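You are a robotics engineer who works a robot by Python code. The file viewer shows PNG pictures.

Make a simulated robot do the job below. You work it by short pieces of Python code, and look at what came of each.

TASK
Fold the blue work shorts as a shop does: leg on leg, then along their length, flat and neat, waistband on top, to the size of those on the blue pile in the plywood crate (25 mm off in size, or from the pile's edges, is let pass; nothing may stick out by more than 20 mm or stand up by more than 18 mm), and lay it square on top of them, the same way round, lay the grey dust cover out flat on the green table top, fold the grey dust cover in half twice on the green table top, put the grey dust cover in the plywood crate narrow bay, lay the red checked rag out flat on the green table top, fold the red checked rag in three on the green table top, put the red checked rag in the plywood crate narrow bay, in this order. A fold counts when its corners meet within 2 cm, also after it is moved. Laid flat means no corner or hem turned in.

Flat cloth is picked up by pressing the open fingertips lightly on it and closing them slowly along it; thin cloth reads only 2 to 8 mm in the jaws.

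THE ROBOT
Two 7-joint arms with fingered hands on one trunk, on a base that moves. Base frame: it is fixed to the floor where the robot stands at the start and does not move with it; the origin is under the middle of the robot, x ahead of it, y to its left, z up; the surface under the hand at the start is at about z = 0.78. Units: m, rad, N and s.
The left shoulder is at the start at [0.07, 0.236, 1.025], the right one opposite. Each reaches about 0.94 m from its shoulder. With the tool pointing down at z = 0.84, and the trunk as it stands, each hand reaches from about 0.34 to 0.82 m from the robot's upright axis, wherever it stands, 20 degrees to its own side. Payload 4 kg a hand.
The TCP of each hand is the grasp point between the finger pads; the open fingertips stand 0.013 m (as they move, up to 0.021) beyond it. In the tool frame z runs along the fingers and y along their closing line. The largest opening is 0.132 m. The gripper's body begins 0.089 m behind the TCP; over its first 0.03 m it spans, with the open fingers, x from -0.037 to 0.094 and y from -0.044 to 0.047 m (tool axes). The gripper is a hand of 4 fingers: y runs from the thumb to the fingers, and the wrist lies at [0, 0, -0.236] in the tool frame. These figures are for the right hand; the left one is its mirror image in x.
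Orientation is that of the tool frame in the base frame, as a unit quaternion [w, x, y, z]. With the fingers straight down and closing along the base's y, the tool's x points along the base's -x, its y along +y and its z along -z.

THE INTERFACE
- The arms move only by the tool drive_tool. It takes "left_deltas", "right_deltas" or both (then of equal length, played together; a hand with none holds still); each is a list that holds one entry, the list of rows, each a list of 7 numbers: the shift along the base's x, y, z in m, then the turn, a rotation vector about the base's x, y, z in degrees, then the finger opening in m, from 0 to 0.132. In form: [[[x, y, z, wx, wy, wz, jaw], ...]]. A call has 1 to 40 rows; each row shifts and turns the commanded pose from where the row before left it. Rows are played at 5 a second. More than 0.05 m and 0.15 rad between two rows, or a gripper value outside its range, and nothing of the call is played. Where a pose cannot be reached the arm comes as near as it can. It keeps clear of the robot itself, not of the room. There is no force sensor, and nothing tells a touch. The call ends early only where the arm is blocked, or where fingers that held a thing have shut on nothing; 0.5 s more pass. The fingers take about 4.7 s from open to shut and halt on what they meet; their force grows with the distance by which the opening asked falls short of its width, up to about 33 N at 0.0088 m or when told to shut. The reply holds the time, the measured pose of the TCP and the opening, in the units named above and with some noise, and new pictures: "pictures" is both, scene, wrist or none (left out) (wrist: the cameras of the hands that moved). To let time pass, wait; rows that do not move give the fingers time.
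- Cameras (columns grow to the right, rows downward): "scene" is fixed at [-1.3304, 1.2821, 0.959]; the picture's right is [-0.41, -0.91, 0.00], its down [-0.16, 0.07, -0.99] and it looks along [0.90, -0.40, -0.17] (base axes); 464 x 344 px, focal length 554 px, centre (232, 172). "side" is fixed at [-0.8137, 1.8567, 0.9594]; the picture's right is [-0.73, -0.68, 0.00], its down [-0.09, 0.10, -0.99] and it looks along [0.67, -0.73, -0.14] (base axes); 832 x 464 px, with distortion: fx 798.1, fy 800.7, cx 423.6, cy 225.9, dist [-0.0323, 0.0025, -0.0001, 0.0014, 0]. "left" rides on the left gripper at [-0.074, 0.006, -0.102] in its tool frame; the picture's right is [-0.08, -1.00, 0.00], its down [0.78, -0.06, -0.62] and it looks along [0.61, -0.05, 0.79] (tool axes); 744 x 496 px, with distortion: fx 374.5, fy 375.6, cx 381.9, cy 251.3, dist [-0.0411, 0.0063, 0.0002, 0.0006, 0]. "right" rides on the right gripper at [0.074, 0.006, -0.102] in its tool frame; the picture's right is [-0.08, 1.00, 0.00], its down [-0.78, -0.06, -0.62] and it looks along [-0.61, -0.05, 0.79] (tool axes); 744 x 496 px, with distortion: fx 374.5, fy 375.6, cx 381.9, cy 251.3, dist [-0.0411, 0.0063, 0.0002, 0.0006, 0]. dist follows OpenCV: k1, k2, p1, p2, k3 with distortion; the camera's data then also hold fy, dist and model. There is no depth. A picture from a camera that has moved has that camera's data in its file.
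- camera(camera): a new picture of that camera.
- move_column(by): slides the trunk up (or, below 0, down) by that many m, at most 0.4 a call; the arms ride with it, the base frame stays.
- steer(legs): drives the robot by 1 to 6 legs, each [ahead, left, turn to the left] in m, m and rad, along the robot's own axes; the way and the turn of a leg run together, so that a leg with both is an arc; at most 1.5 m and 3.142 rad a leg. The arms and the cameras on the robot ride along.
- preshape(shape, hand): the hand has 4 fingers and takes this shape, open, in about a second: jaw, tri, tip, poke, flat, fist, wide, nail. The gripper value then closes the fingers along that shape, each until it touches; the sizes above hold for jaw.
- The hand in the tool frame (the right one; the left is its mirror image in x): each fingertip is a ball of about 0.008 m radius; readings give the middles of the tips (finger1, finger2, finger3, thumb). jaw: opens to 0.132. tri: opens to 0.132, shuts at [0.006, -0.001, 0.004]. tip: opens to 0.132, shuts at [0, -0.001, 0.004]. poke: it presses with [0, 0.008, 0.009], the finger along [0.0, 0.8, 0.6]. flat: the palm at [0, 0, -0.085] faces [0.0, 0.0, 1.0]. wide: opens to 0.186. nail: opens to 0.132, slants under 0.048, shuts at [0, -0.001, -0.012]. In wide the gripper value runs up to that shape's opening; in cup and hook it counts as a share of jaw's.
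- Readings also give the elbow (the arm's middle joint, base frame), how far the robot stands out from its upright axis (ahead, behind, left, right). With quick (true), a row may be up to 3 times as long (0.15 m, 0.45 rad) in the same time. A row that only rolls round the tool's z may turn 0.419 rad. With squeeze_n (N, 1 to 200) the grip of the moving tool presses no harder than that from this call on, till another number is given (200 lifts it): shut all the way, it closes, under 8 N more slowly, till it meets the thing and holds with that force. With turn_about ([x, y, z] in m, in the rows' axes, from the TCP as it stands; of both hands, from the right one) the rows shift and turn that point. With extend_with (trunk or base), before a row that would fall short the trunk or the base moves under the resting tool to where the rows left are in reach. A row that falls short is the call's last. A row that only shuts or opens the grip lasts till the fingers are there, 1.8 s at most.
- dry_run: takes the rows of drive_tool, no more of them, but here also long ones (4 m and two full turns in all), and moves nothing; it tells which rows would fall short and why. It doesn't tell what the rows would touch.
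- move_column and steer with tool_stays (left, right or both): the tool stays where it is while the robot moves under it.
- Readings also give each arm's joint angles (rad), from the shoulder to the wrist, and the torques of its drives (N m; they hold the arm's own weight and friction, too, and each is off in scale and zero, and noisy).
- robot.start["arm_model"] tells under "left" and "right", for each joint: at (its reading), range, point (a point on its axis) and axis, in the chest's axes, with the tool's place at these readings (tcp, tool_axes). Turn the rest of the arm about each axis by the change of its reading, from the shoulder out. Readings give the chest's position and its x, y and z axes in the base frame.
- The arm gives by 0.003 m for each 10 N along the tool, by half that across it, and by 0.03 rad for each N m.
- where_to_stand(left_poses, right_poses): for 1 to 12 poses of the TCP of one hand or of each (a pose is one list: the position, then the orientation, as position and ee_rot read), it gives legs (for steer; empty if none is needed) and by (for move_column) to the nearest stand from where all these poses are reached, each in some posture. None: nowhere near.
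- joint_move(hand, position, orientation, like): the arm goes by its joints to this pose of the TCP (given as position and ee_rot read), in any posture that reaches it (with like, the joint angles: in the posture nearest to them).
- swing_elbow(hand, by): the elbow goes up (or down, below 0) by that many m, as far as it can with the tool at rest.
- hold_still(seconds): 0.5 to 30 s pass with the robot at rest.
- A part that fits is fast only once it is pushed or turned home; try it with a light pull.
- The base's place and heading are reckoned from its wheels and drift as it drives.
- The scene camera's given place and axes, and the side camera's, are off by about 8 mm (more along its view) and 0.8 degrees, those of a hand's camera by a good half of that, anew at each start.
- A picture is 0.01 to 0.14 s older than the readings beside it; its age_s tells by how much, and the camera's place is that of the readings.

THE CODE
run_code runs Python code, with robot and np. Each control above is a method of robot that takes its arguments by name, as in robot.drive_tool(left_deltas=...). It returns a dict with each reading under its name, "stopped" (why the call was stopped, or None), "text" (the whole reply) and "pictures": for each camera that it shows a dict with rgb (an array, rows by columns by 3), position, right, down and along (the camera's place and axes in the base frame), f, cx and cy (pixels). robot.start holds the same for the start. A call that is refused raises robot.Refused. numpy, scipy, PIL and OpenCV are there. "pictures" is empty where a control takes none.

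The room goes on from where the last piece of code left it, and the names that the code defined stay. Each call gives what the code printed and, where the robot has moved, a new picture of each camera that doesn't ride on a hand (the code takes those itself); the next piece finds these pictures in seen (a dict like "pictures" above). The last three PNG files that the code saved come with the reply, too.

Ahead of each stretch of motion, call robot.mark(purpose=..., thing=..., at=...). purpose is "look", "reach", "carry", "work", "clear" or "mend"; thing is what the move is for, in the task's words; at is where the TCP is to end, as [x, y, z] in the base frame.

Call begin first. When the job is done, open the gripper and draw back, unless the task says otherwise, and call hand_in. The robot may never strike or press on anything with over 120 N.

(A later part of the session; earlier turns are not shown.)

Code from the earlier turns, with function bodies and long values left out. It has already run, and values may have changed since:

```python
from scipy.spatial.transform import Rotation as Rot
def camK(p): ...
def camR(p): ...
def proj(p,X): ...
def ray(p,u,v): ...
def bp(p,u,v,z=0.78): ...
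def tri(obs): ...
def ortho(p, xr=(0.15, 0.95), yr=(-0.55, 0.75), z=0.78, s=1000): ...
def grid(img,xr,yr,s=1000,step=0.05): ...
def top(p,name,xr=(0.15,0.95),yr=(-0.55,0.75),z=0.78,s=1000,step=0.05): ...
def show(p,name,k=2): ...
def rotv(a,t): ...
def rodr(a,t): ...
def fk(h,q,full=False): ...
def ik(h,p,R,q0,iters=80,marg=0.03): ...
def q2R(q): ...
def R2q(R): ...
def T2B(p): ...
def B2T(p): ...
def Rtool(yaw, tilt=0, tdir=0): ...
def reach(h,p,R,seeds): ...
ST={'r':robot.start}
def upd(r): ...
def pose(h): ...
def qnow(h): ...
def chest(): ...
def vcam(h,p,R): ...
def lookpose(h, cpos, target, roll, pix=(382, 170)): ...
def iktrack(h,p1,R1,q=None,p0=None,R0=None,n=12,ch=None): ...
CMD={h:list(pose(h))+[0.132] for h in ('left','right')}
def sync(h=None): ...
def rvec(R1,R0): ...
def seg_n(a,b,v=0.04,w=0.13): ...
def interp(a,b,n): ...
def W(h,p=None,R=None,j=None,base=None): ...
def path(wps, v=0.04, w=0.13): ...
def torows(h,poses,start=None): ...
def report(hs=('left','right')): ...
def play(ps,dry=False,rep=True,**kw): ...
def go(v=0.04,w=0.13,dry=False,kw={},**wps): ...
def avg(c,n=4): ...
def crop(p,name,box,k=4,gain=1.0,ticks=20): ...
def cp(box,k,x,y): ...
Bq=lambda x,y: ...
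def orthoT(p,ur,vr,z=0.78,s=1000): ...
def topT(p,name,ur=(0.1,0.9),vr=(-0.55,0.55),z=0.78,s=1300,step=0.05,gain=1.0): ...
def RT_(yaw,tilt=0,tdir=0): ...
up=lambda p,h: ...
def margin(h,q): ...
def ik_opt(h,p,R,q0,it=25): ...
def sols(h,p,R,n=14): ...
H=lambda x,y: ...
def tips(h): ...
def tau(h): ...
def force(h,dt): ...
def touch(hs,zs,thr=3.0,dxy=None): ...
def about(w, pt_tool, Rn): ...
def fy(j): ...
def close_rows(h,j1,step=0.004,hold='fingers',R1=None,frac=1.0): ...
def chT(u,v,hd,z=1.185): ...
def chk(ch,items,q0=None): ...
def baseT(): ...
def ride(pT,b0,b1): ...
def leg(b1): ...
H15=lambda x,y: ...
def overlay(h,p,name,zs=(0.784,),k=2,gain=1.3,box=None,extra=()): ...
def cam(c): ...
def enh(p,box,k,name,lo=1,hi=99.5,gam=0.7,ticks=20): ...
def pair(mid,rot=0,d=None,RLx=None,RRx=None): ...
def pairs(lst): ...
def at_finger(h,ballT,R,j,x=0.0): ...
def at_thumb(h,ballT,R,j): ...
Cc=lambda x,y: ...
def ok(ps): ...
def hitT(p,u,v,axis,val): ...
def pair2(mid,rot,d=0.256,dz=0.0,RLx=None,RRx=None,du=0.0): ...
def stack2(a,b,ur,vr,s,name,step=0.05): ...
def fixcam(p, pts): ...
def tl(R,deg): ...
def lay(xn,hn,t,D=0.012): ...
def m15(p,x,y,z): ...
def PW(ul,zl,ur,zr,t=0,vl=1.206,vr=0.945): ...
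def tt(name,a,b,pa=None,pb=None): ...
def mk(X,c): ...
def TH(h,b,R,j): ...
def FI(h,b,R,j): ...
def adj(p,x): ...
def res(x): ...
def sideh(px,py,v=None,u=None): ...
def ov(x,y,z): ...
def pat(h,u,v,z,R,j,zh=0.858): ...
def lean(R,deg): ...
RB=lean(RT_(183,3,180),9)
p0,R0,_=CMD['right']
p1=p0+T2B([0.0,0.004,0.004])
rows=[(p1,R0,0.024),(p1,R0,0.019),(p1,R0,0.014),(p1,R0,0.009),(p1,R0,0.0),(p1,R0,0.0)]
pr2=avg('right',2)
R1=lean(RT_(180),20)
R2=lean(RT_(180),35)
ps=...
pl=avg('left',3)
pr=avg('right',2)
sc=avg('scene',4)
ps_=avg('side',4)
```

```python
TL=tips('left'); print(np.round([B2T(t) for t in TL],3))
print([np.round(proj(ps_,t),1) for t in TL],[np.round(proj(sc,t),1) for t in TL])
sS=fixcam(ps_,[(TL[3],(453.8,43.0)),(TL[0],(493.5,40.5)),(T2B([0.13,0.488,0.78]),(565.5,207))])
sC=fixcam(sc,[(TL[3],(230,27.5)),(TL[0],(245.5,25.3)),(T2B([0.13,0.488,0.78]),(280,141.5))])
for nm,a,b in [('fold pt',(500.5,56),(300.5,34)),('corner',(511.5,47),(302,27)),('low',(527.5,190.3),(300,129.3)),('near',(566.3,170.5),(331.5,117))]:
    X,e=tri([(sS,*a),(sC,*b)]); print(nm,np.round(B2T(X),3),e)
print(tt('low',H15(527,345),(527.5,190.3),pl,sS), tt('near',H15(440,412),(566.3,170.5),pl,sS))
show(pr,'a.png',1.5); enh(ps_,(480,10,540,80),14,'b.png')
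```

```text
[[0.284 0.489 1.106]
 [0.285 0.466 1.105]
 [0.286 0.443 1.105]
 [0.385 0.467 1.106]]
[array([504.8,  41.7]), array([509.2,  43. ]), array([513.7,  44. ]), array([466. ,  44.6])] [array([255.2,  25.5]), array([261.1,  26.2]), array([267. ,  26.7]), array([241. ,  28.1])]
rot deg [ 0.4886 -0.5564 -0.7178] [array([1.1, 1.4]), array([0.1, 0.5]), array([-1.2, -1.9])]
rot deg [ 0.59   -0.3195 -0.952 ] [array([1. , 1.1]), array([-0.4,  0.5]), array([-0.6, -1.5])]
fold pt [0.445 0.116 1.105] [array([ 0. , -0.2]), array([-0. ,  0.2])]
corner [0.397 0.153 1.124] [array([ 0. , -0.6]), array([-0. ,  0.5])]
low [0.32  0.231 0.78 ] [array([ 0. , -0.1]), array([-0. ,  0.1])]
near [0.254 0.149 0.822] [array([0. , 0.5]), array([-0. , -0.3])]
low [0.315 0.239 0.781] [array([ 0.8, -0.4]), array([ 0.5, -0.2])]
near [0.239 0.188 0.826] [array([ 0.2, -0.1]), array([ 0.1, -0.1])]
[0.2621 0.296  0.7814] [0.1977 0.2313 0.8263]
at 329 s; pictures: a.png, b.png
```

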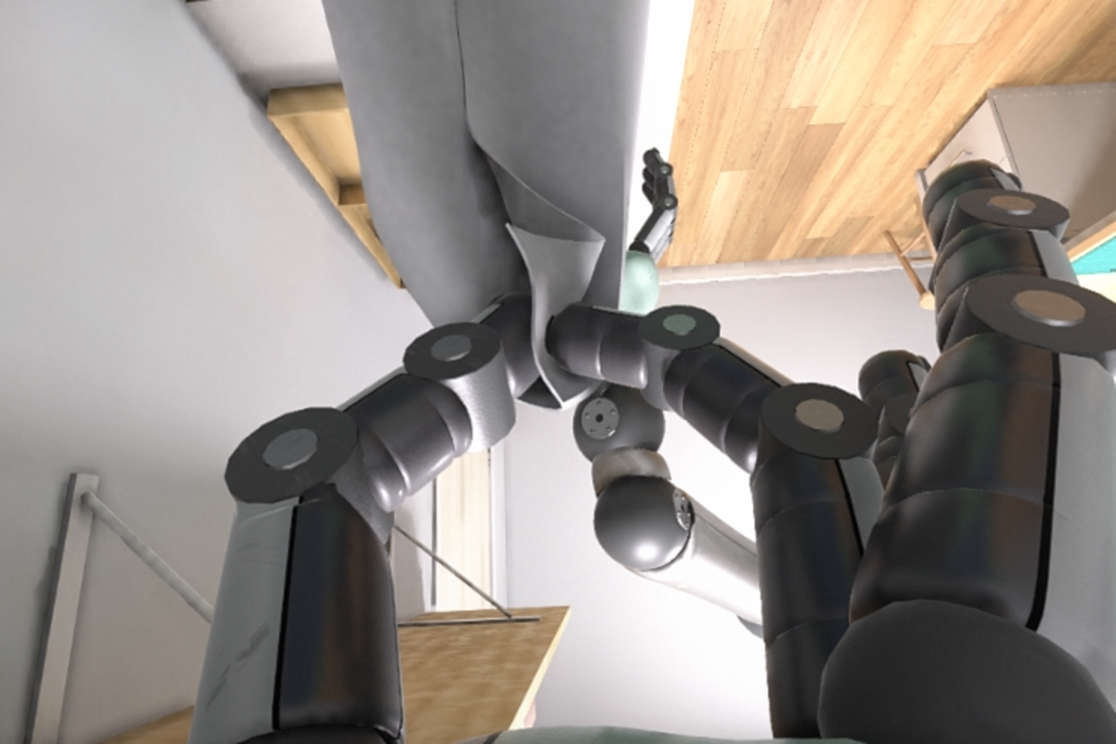

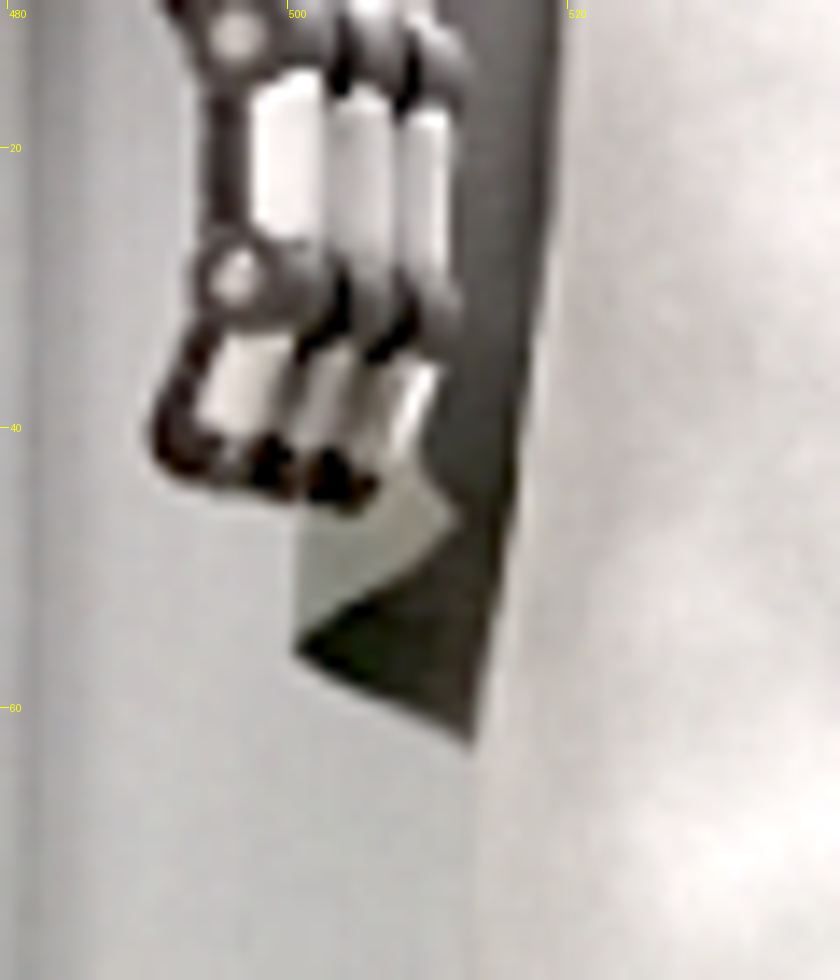

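```python
def Rax(zT,yT):
    z=np.array(zT,float); z/=np.linalg.norm(z); y=np.array(yT,float); y-=z*(y@z); y/=np.linalg.norm(y)
    return np.c_[T2B(np.cross(y,z)),T2B(y),T2B(z)]
def yawR(R,deg): return rodr(np.array([0,0,1.]),np.radians(deg))@R
robot.mark(purpose="reach",thing="grey dust cover",at=list(T2B([0.33,0.21,1.12])))
RLh=Rax([-0.25,-0.88,-0.40],[-1,0.28,0])
RRh=yawR(lean(RT_(180),30),25)
ps=path(dict(left=[(T2B([0.365,0.315,1.15]),RLh,0.06)],right=[(T2B([0.26,0.16,1.395]),RRh,0.0)]),v=0.012,w=0.09)
print(len(ps['left']))
keep=CMD['left'][2]; CMD['left'][2]=0.132
ps=path(dict(left=[(T2B([0.365,0.315,1.15]),RLh,0.06)],right=[(T2B([0.26,0.16,1.395]),RRh,0.0)]),v=0.012,w=0.09)
if ok(ps):
    upd(robot.preshape(shape='tip',hand='left'))
    play(ps)
    pl=avg('left',3); show(pl,'a.png',1.5); ps_=avg('side',3); crop(ps_,'c.png',(420,0,640,220),4,1.0)
else: CMD['left'][2]=keep
```

```text
14
every row is in reach
left fingertips at the last pose, as now bent (base frame): [[0.246, 0.39, 1.127], [0.246, 0.381, 1.148], [0.245, 0.372, 1.17], [0.347, 0.374, 1.149]]
right fingertips at the last pose, as now bent (base frame): [[0.171, 0.145, 1.381], [0.223, 0.207, 1.396], [0.149, 0.18, 1.403], [0.234, 0.216, 1.394]]
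left pos [0.2965 0.3814 1.1504] T [0.3655 0.3159 1.1504] err [0.3 1.  0.4] roterr [0.1 0.2 0. ] jaw 0.0439 q [ 1.37  0.53 -1.69  1.17 -0.67  0.96 -0.88] elbowT [0.16 0.7  1.39]
right pos [0.2238 0.2076 1.3959] T [0.2601 0.1597 1.3959] err [ 0.2 -0.2  0.9] roterr [ 0.4 -0.2  0.2] jaw 0.0115 q [ 2.34  0.73 -2.03  1.7  -1.24  1.02 -0.93] elbowT [ 0.05 -0.13  1.64]
t 333.1 base [-0.2832, 0.2695, 0.184] chest [-0.2784, 0.2692, 1.4557]
at 334 s; pictures: scene, side, a.png, c.png
```

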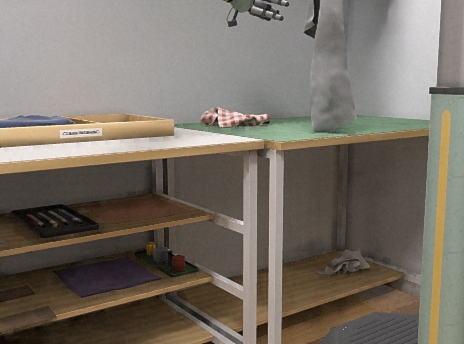

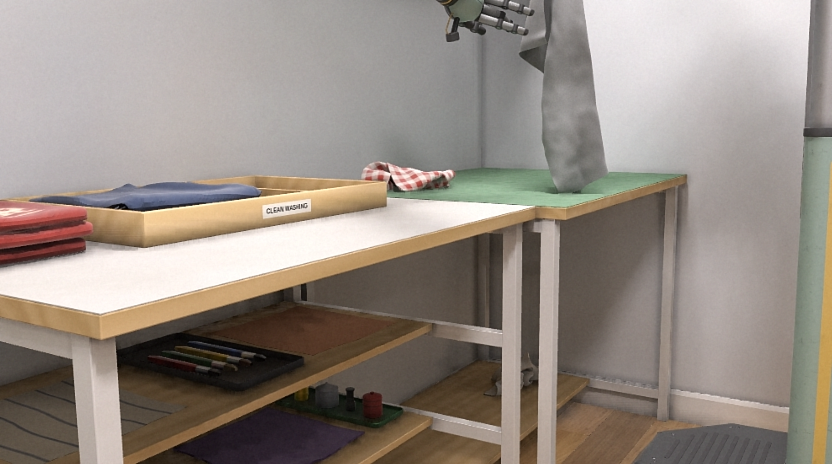

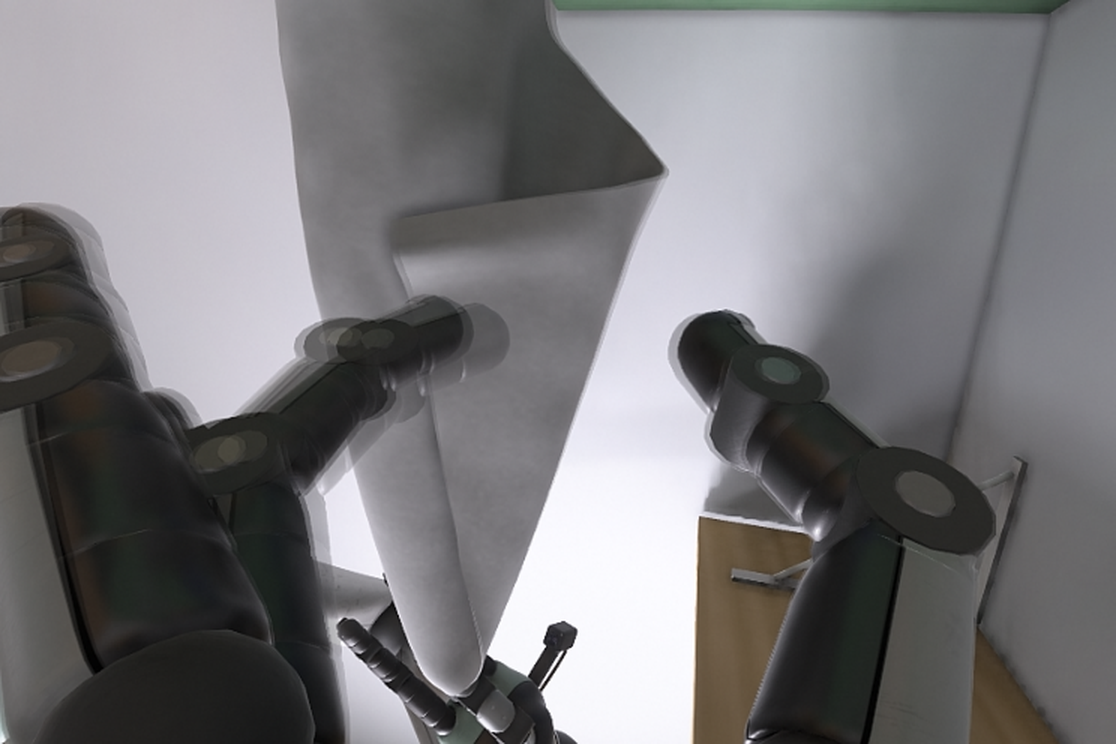

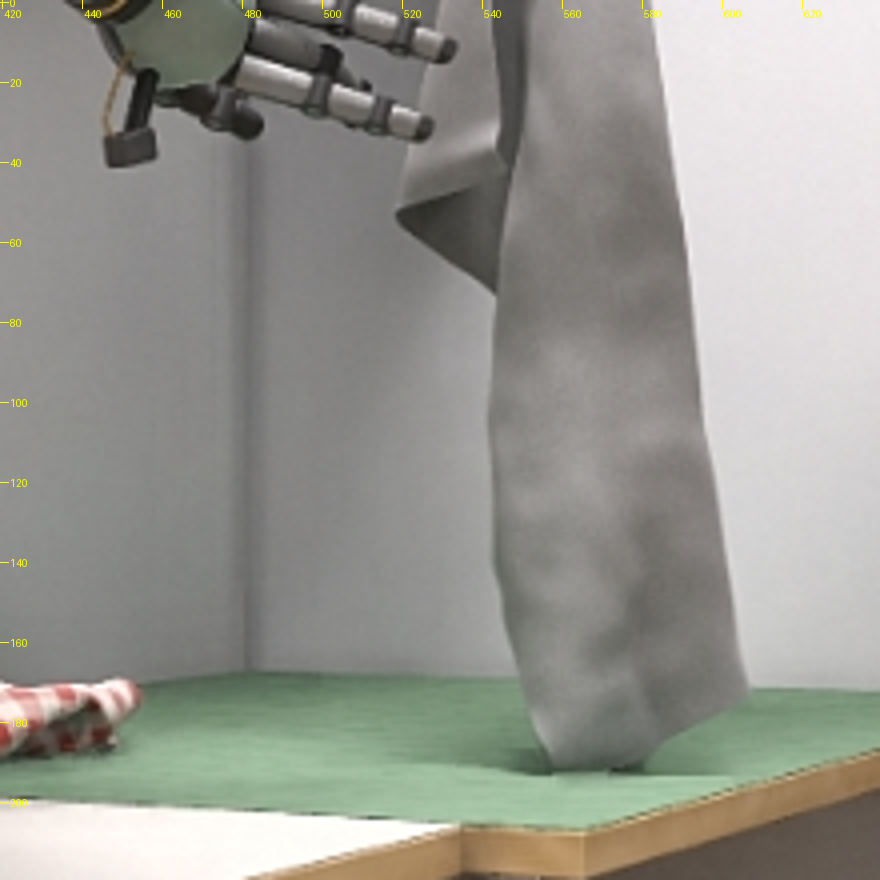

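```python
pl=avg('left',4); ps_=avg('side',6); sc=avg('scene',6)
def refit(p,ref):
    q=dict(ref); q['rgb']=p['rgb']; return q
sS2=refit(ps_,sS); sC2=refit(sc,sC)
enh(pl,(220,60,480,320),4,'a.png'); enh(ps_,(500,0,580,90),11,'b.png'); enh(sc,(285,0,345,60),14,'c.png')
```

```text
at 337 s; pictures: a.png, b.png, c.png
```

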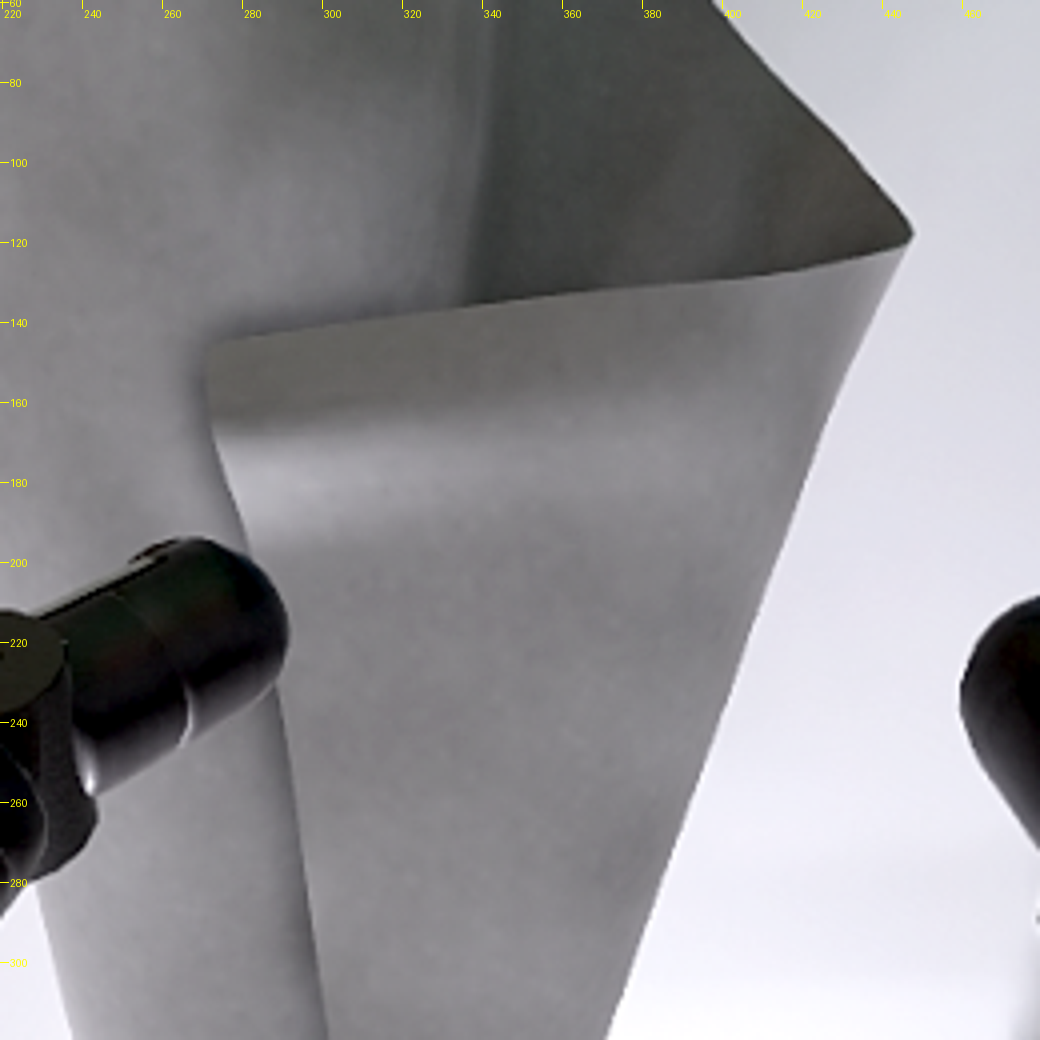

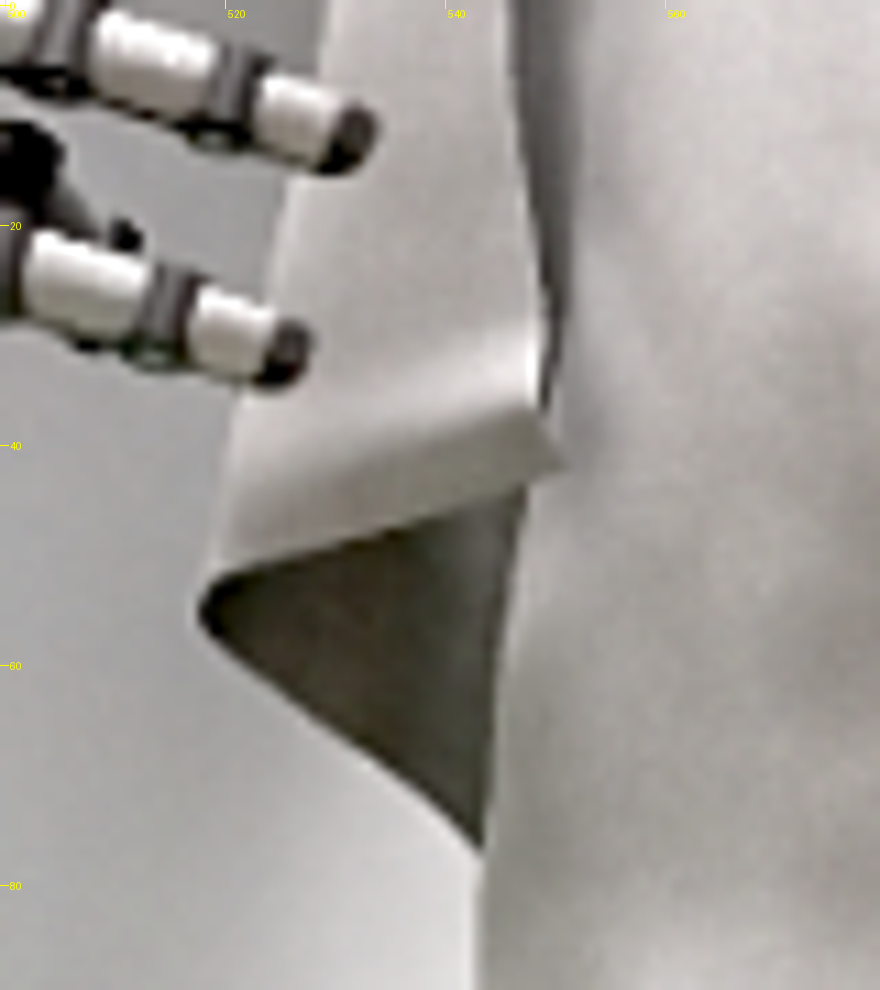

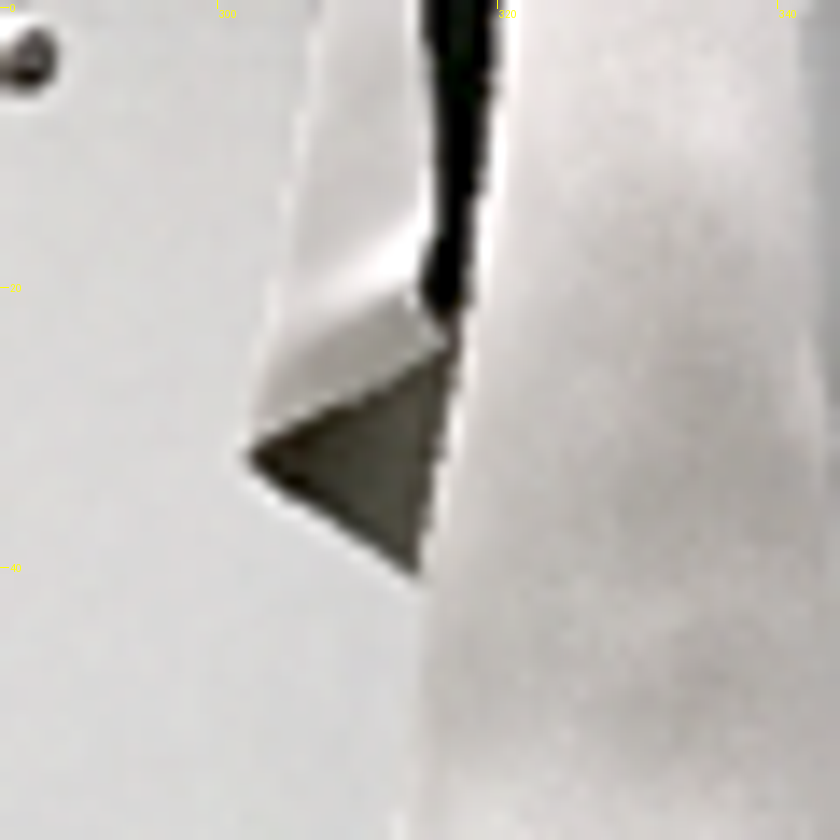

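```python
upd(robot.hold_still(seconds=0.5)); TL=tips('left'); print([np.round(proj(sS2,t),1) for t in TL],[np.round(proj(sC2,t),1) for t in TL])
def t3(nm,a,b,c):
    ob=[(p,*uv) for p,uv in zip((pl,sS2,sC2),(a,b,c)) if uv is not None]
    X,e=tri(ob); print(nm,np.round(B2T(X),3),e); return X
Cn=t3('corner',(271,145),(551,42),(316.3,24))
Fp=t3('fold',(447.5,118),(517.5,55),(302,32.3))
t3('kink',(274,169),(548,35.5),(314,20))
t3('edge',(292,260),(545.5,0),None)
```

```text
[array([523.8,  31.4]), array([507.9,  28.1]), array([529.3,  12.3]), array([482.7,  30.6])] [array([279.7,  17.7]), array([278. ,  15.5]), array([285.2,   3.9]), array([268.1,  17.6])]
corner [0.267 0.215 1.123] [array([ 1.4, -0.4]), array([0.9, 0. ]), array([-0.5, -0.1])]
fold [0.371 0.178 1.101] [array([-2.3,  5.7]), array([-0.3, -0.2]), array([-0.1,  1.2])]
kink [0.273 0.22  1.136] [array([ 1.5, -1.3]), array([0.9, 0.3]), array([-0.5, -0.5])]
edge [0.282 0.212 1.208] [array([ 0.8, 15.3]), array([1.2, 4.5])]
at 338 s; pictures: scene, side
```

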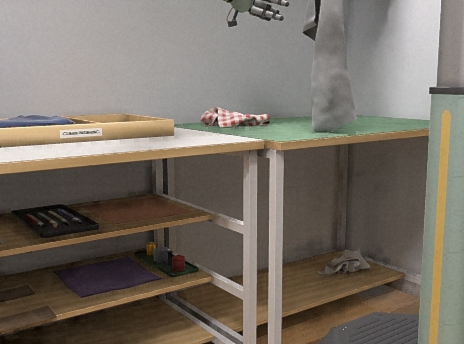

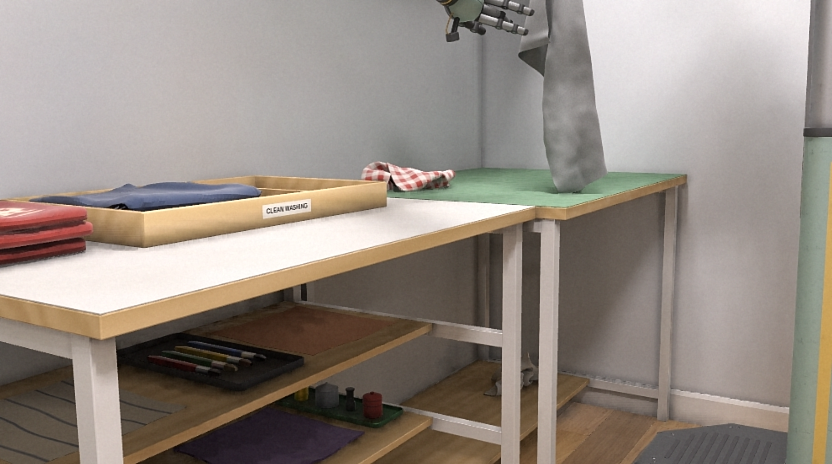

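```python
RLg=Rax([0.41,-0.875,-0.26],[-0.906,-0.42,0])
w1=FI('left',[0.252,0.245,1.141],RLg,0.036)
ps=path(dict(left=[w1]),v=0.015,w=0.1)
if ok(ps):
    play(ps); print(np.round([B2T(t) for t in tips('left')],3))
    pl2=avg('left',3); ps_=avg('side',3); sc=avg('scene',3)
    overlay('left',pl2,'a.png',zs=(),k=2,gain=1.2,extra=[Cn]); enh(ps_,(480,0,620,110),8,'b.png')
```

```text
every row is in reach
left fingertips at the last pose, as now bent (base frame): [[0.124, 0.263, 1.123], [0.19, 0.284, 1.141], [0.131, 0.253, 1.168], [0.25, 0.33, 1.142]]
left pos [0.217  0.3096 1.1424] T [0.2735 0.2611 1.1424] err [0.2 1.  0.1] roterr [ 0.1 -0.2  0.2] jaw 0.0358 q [ 0.78  0.84 -1.41  2.05 -0.03 -0.15 -0.65] elbowT [0.03 0.79 1.28]
t 340.6 base [-0.2832, 0.2695, 0.184] chest [-0.28, 0.2694, 1.455]
[[0.177 0.232 1.122]
 [0.252 0.246 1.14 ]
 [0.178 0.222 1.167]
 [0.299 0.27  1.142]]
at 341 s; pictures: scene, side, a.png, b.png
```

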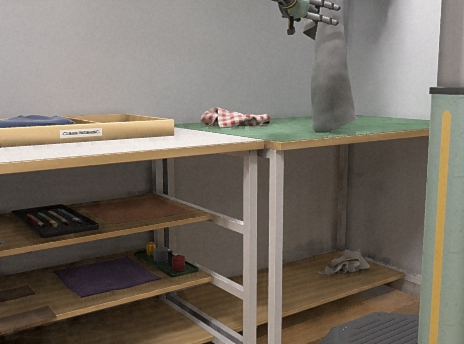

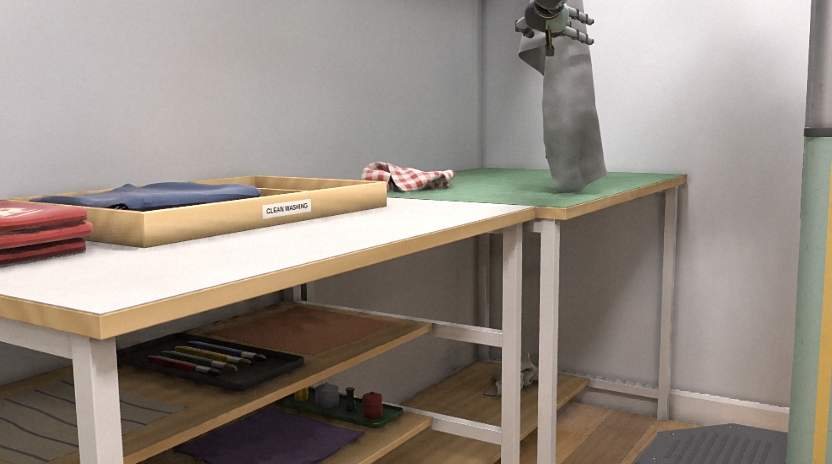

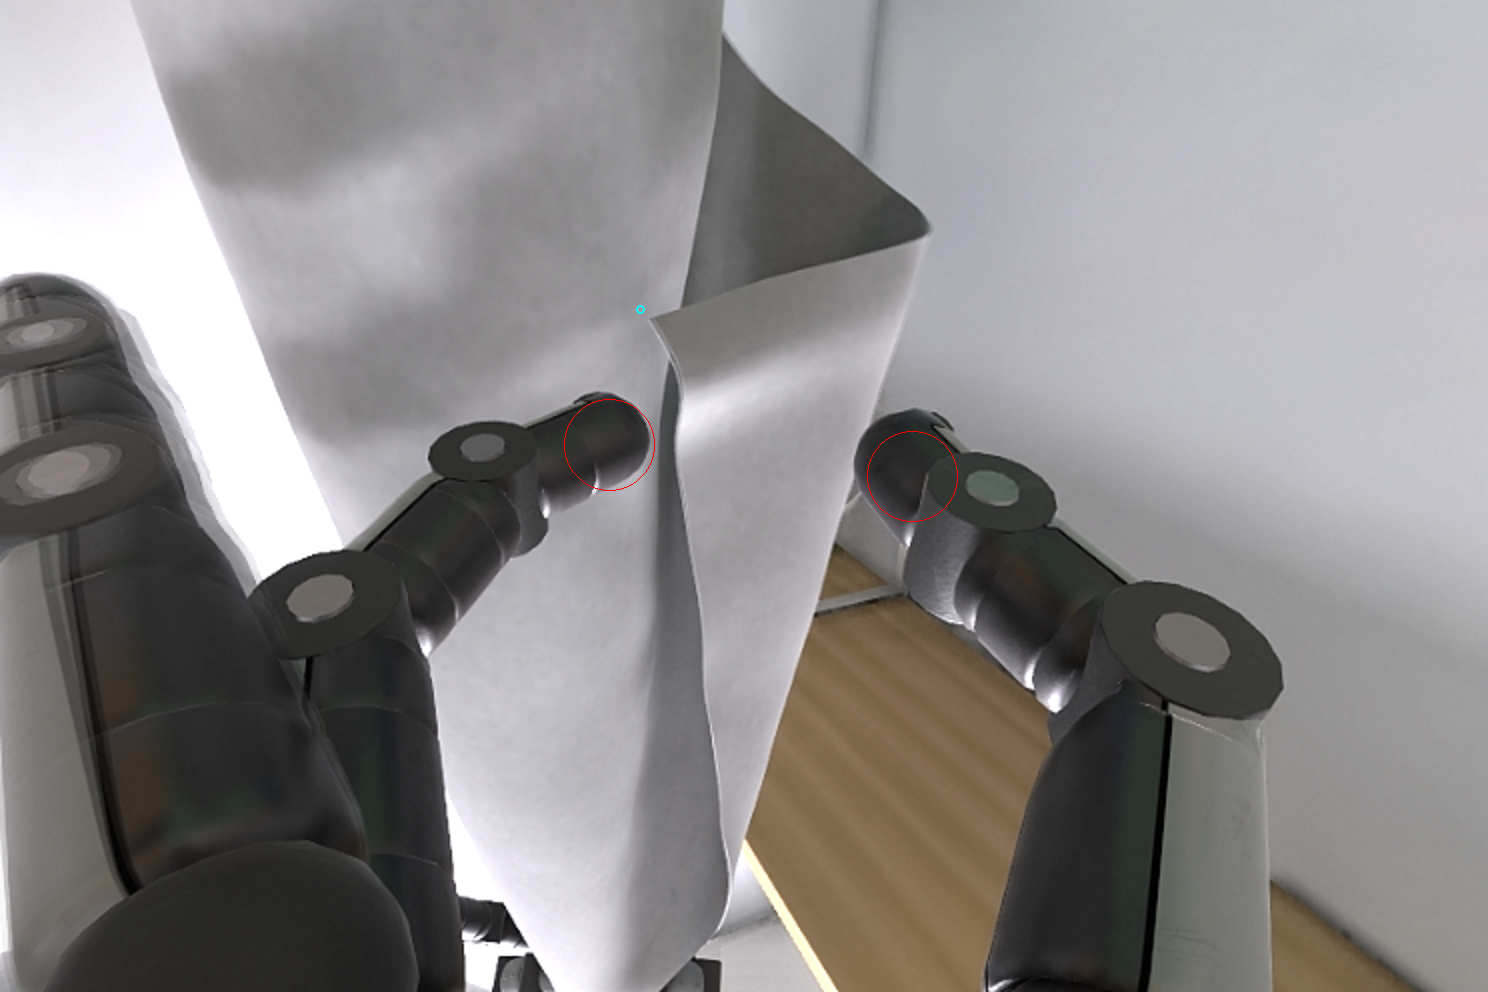

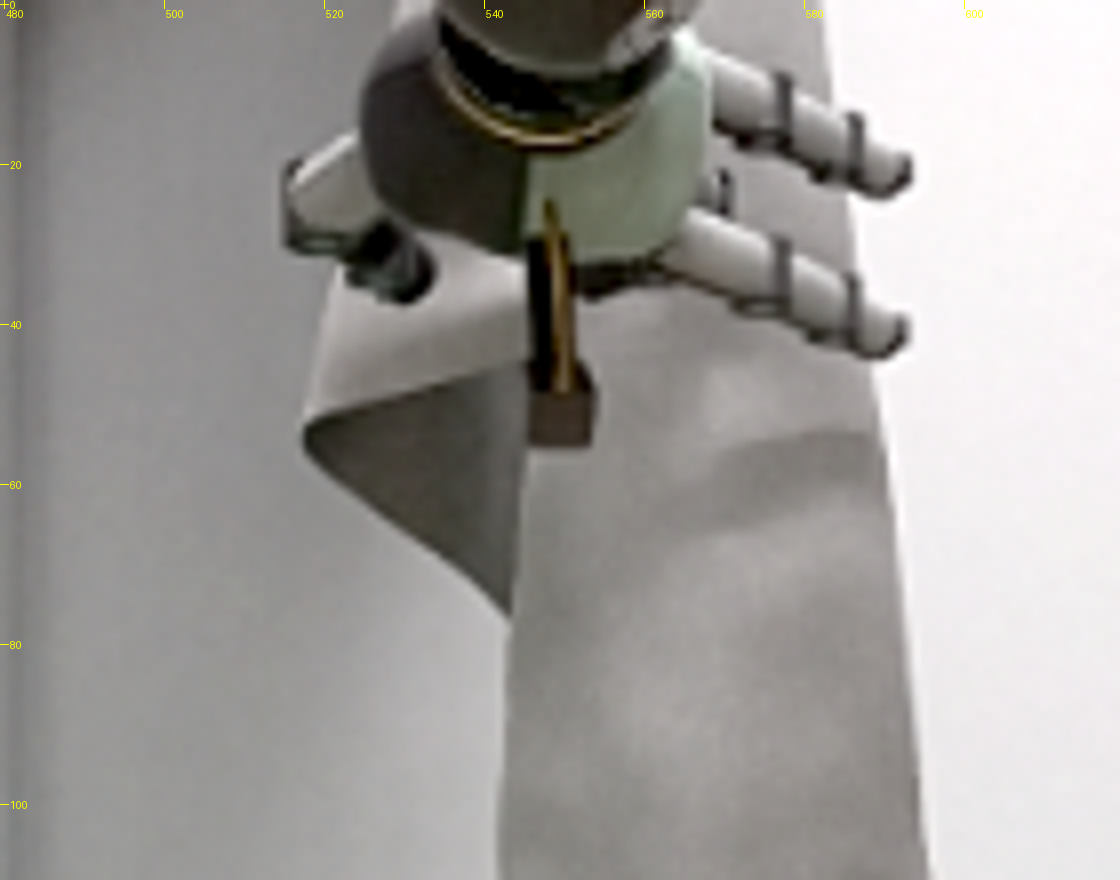

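```python
tt('corner',(271,145),H(651,319),pl,pl2); tt('kink',(274,169),H(684,390),pl,pl2); tt('fold',(447.5,118),H(932,230),pl,pl2)
w2=FI('left',[0.257,0.222,1.141],RLg,0.036); w3=FI('left',[0.260,0.205,1.141],RLg,0.036)
go(left=[w2,w3],v=0.007); print(np.round([B2T(t) for t in tips('left')],3))
pl3=avg('left',3); overlay('left',pl3,'a.png',zs=(),k=2,gain=1.2,extra=[Cn])
```

```text
corner [0.269 0.219 1.123] [array([-0.2,  0.9]), array([ 0.2, -1.3])]
kink [0.274 0.225 1.137] [array([-0.1,  0.4]), array([ 0.1, -0.5])]
fold [0.371 0.177 1.101] [array([-1.9,  7.2]), array([ 2.6, -7.8])]
left pos [0.233  0.2712 1.1423] T [0.2816 0.2203 1.1423] err [ 0.5  0.2 -0. ] roterr [ 0.1 -0.2  0.2] jaw 0.0356 q [ 0.8   0.72 -1.41  1.99 -0.04 -0.21 -0.65] elbowT [0.05 0.76 1.26]
t 343.2 base [-0.2832, 0.2695, 0.184] chest [-0.2799, 0.2689, 1.455]
[[0.181 0.192 1.122]
 [0.261 0.205 1.14 ]
 [0.186 0.181 1.167]
 [0.307 0.229 1.142]]
at 343 s; pictures: scene, side, a.png
```

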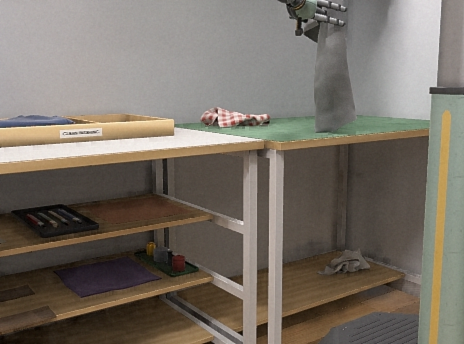

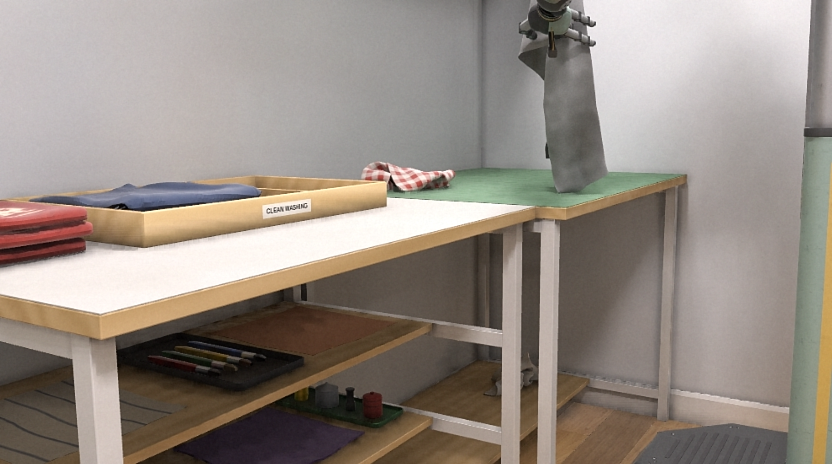

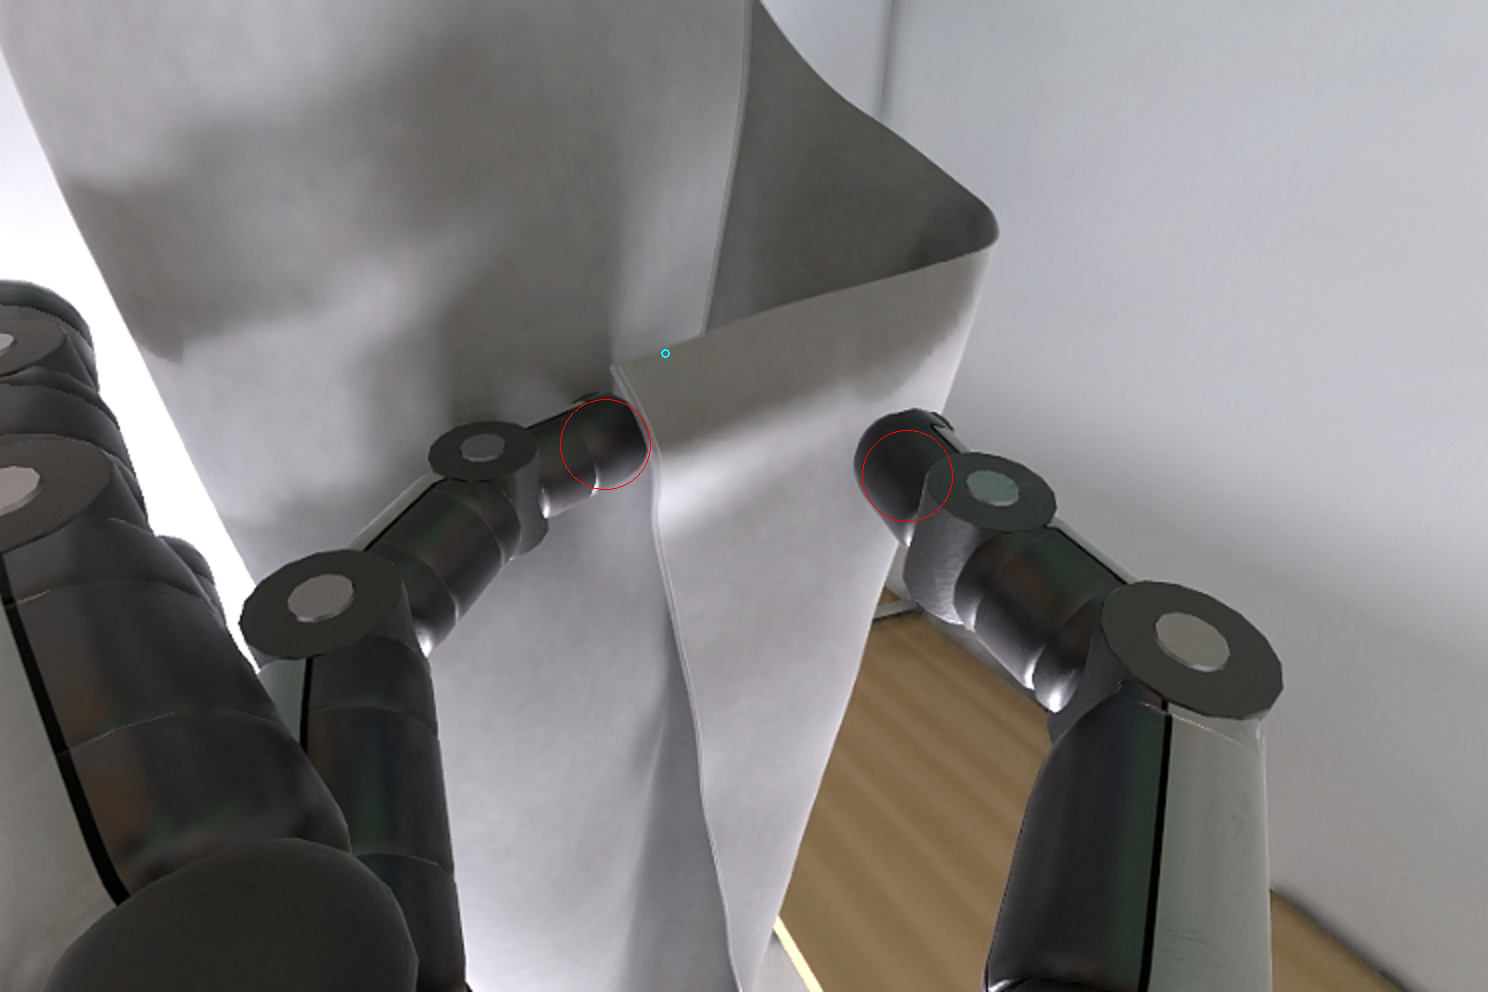

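```python
RLg2=yawR(RLg,10)
w4=FI('left',[0.260,0.197,1.143],RLg2,0.032); w5=FI('left',[0.277,0.191,1.143],RLg2,0.022)
go(left=[w4,w5],v=0.005,w=0.06); print(np.round([B2T(t) for t in tips('left')],3))
pl3=avg('left',3); overlay('left',pl3,'a.png',zs=(),k=2,gain=1.2)
```

```text
left pos [0.2437 0.2585 1.1448] T [0.2896 0.2057 1.1448] err [0.2 0.2 0.5] roterr [-0.2 -0.3 -0. ] jaw 0.0214 q [ 0.74  0.64 -1.42  2.02  0.11 -0.43 -0.72] elbowT [0.05 0.74 1.24]
t 346.4 base [-0.2832, 0.2695, 0.184] chest [-0.2799, 0.269, 1.4553]
[[0.196 0.161 1.126]
 [0.278 0.192 1.144]
 [0.203 0.152 1.17 ]
 [0.308 0.215 1.144]]
at 347 s; pictures: scene, side, a.png
```

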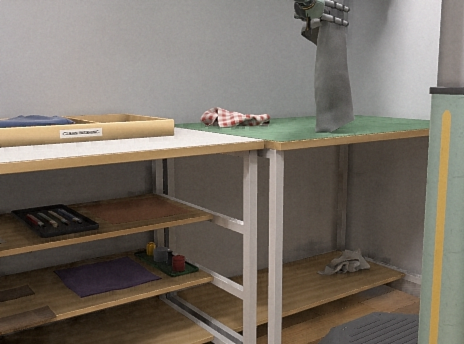

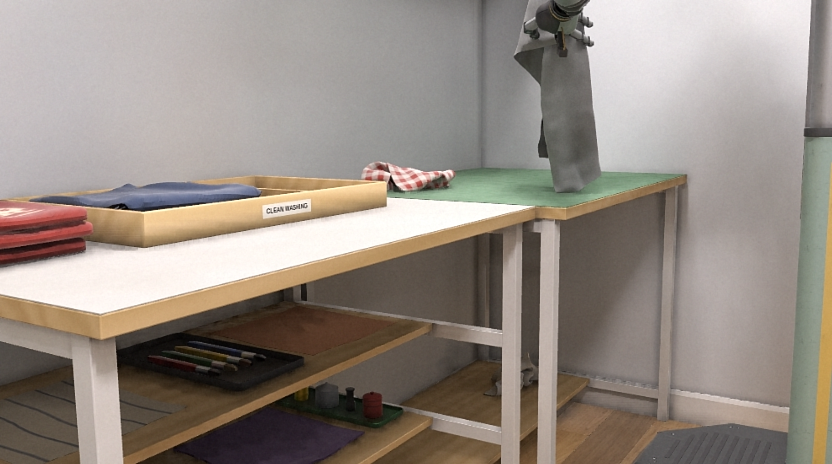

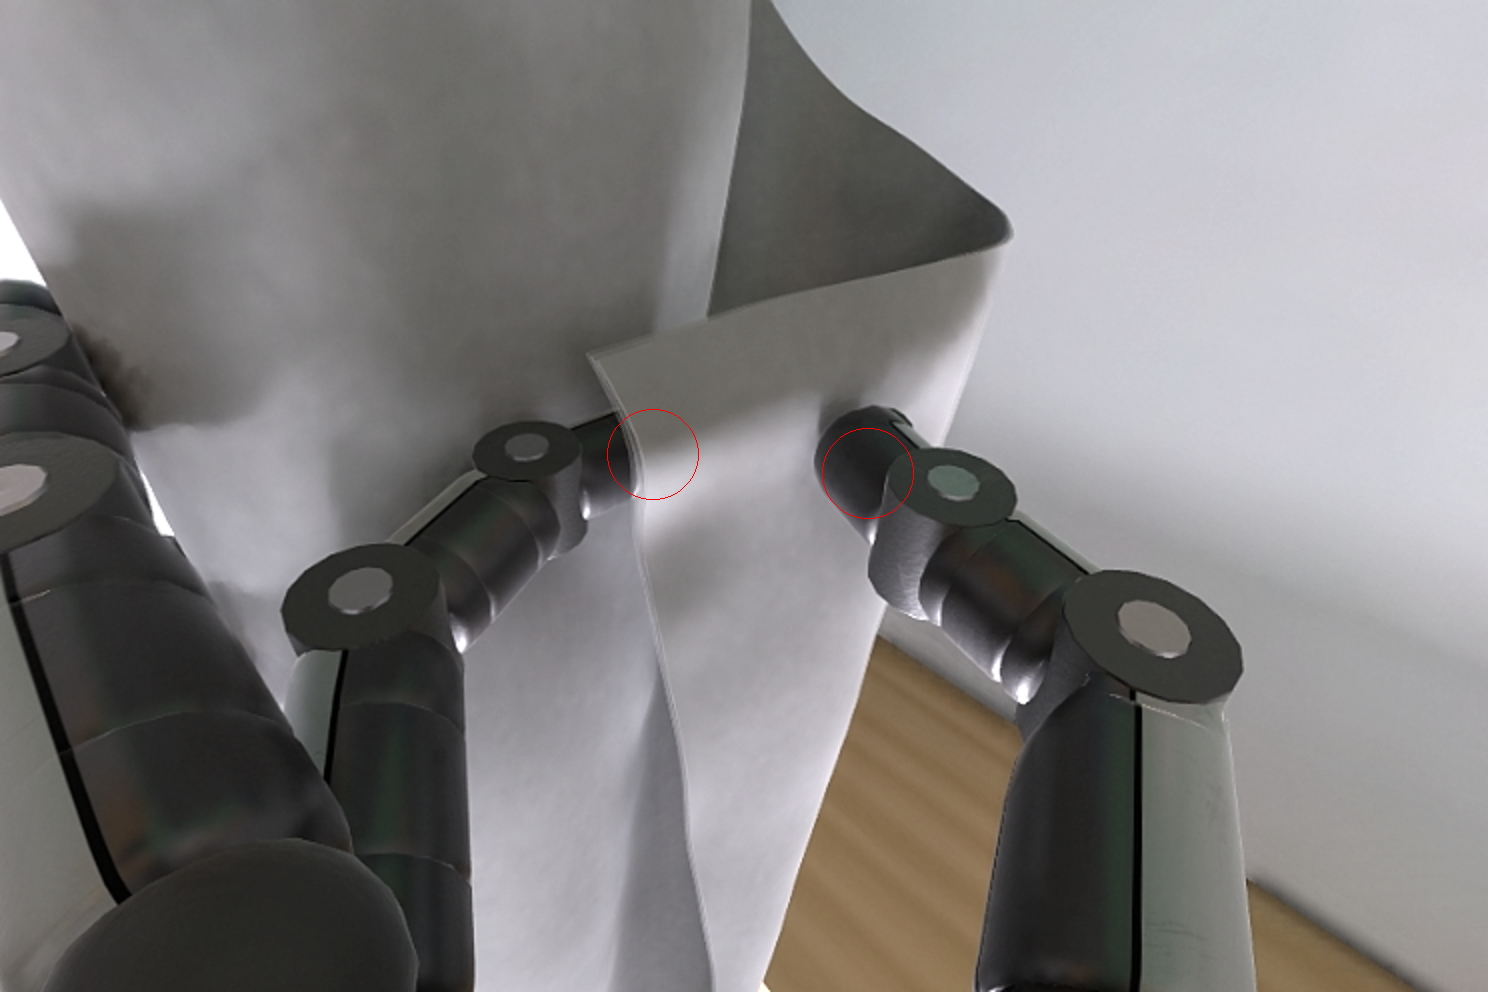

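```python
p0,R0,_=CMD['left']
play(dict(left=[(p0,R0,0.015),(p0,R0,0.009),(p0,R0,0.0),(p0,R0,0.0)]),squeeze_n=200)
pl3=avg('left',1); show(pl3,'c.png',1.2)
robot.mark(purpose="work",thing="grey dust cover",at=list(T2B([0.25,0.43,1.35])))
RLf=lean(RT_(180),-12); RRf=lean(RT_(180),12)
def slerpR(Ra,Rb,s): return Rot.from_rotvec(rvec(Rb,Ra)*s).as_matrix()@Ra
RL0=CMD['left'][1]; RR0=CMD['right'][1]
L_=[];R_=[]
for s,ang,d in [(0.2,28,0.25),(0.45,48,0.25),(0.72,69,0.25),(1.0,90,0.25)]:
    pr_=np.array([0.26-0.01*s,0.16+0.02*s,1.395-0.035*s]); a=np.radians(ang)
    pl_=pr_+np.array([0.035*(1-s),d*np.sin(a),-d*np.cos(a)])
    L_.append((T2B(pl_),slerpR(RL0,RLf,s),0.0)); R_.append((T2B(pr_),slerpR(RR0,RRf,s),0.0))
ps=path(dict(left=L_,right=R_),v=0.022,w=0.1); print(len(ps['left']))
if CMD['left'][2]==0 and ST['r']['left_gripper_width']>0.009 and ok(ps):
    play(ps)
    pl=avg('left',2); pr=avg('right',2); show(pl,'a.png',1.2); show(pr,'b.png',1.2)
```

```text
left pos [0.2436 0.2585 1.1448] T [0.2895 0.2058 1.1448] err [0.1 0.2 0.5] roterr [-0.1 -0.3 -0.1] jaw 0.013 q [ 0.74  0.64 -1.42  2.02  0.11 -0.43 -0.72] elbowT [0.05 0.74 1.24]
t 348.8 base [-0.2832, 0.2695, 0.184] chest [-0.28, 0.2689, 1.4553]
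16
every row is in reach
left fingertips at the last pose, as now bent (base frame): [[0.08, 0.477, 1.352], [0.156, 0.47, 1.359], [0.088, 0.433, 1.362], [0.172, 0.473, 1.359]]
right fingertips at the last pose, as now bent (base frame): [[0.136, 0.188, 1.352], [0.209, 0.225, 1.361], [0.13, 0.233, 1.361], [0.222, 0.228, 1.358]]
left pos [0.1612 0.4704 1.3605] T [0.2502 0.4297 1.3605] err [ 0.3 -0.3  0.5] roterr [ 0. -0. -0.] jaw 0.0113 q [ 2.15  0.66 -1.65  1.91 -1.46  0.58 -0.24] elbowT [0.09 0.74 1.61]
right pos [0.2097 0.2245 1.3606] T [0.2496 0.1791 1.3606] err [-0.2 -1.   0.6] roterr [-0.1 -0.4  0.4] jaw 0.0115 q [ 2.39  0.66 -1.99  1.95 -1.21  0.69 -0.25] elbowT [ 0.05 -0.11  1.66]
t 352.7 base [-0.2832, 0.2695, 0.184] chest [-0.2798, 0.2689, 1.4552]
at 353 s; pictures: scene, side, c.png, a.png, b.png
```

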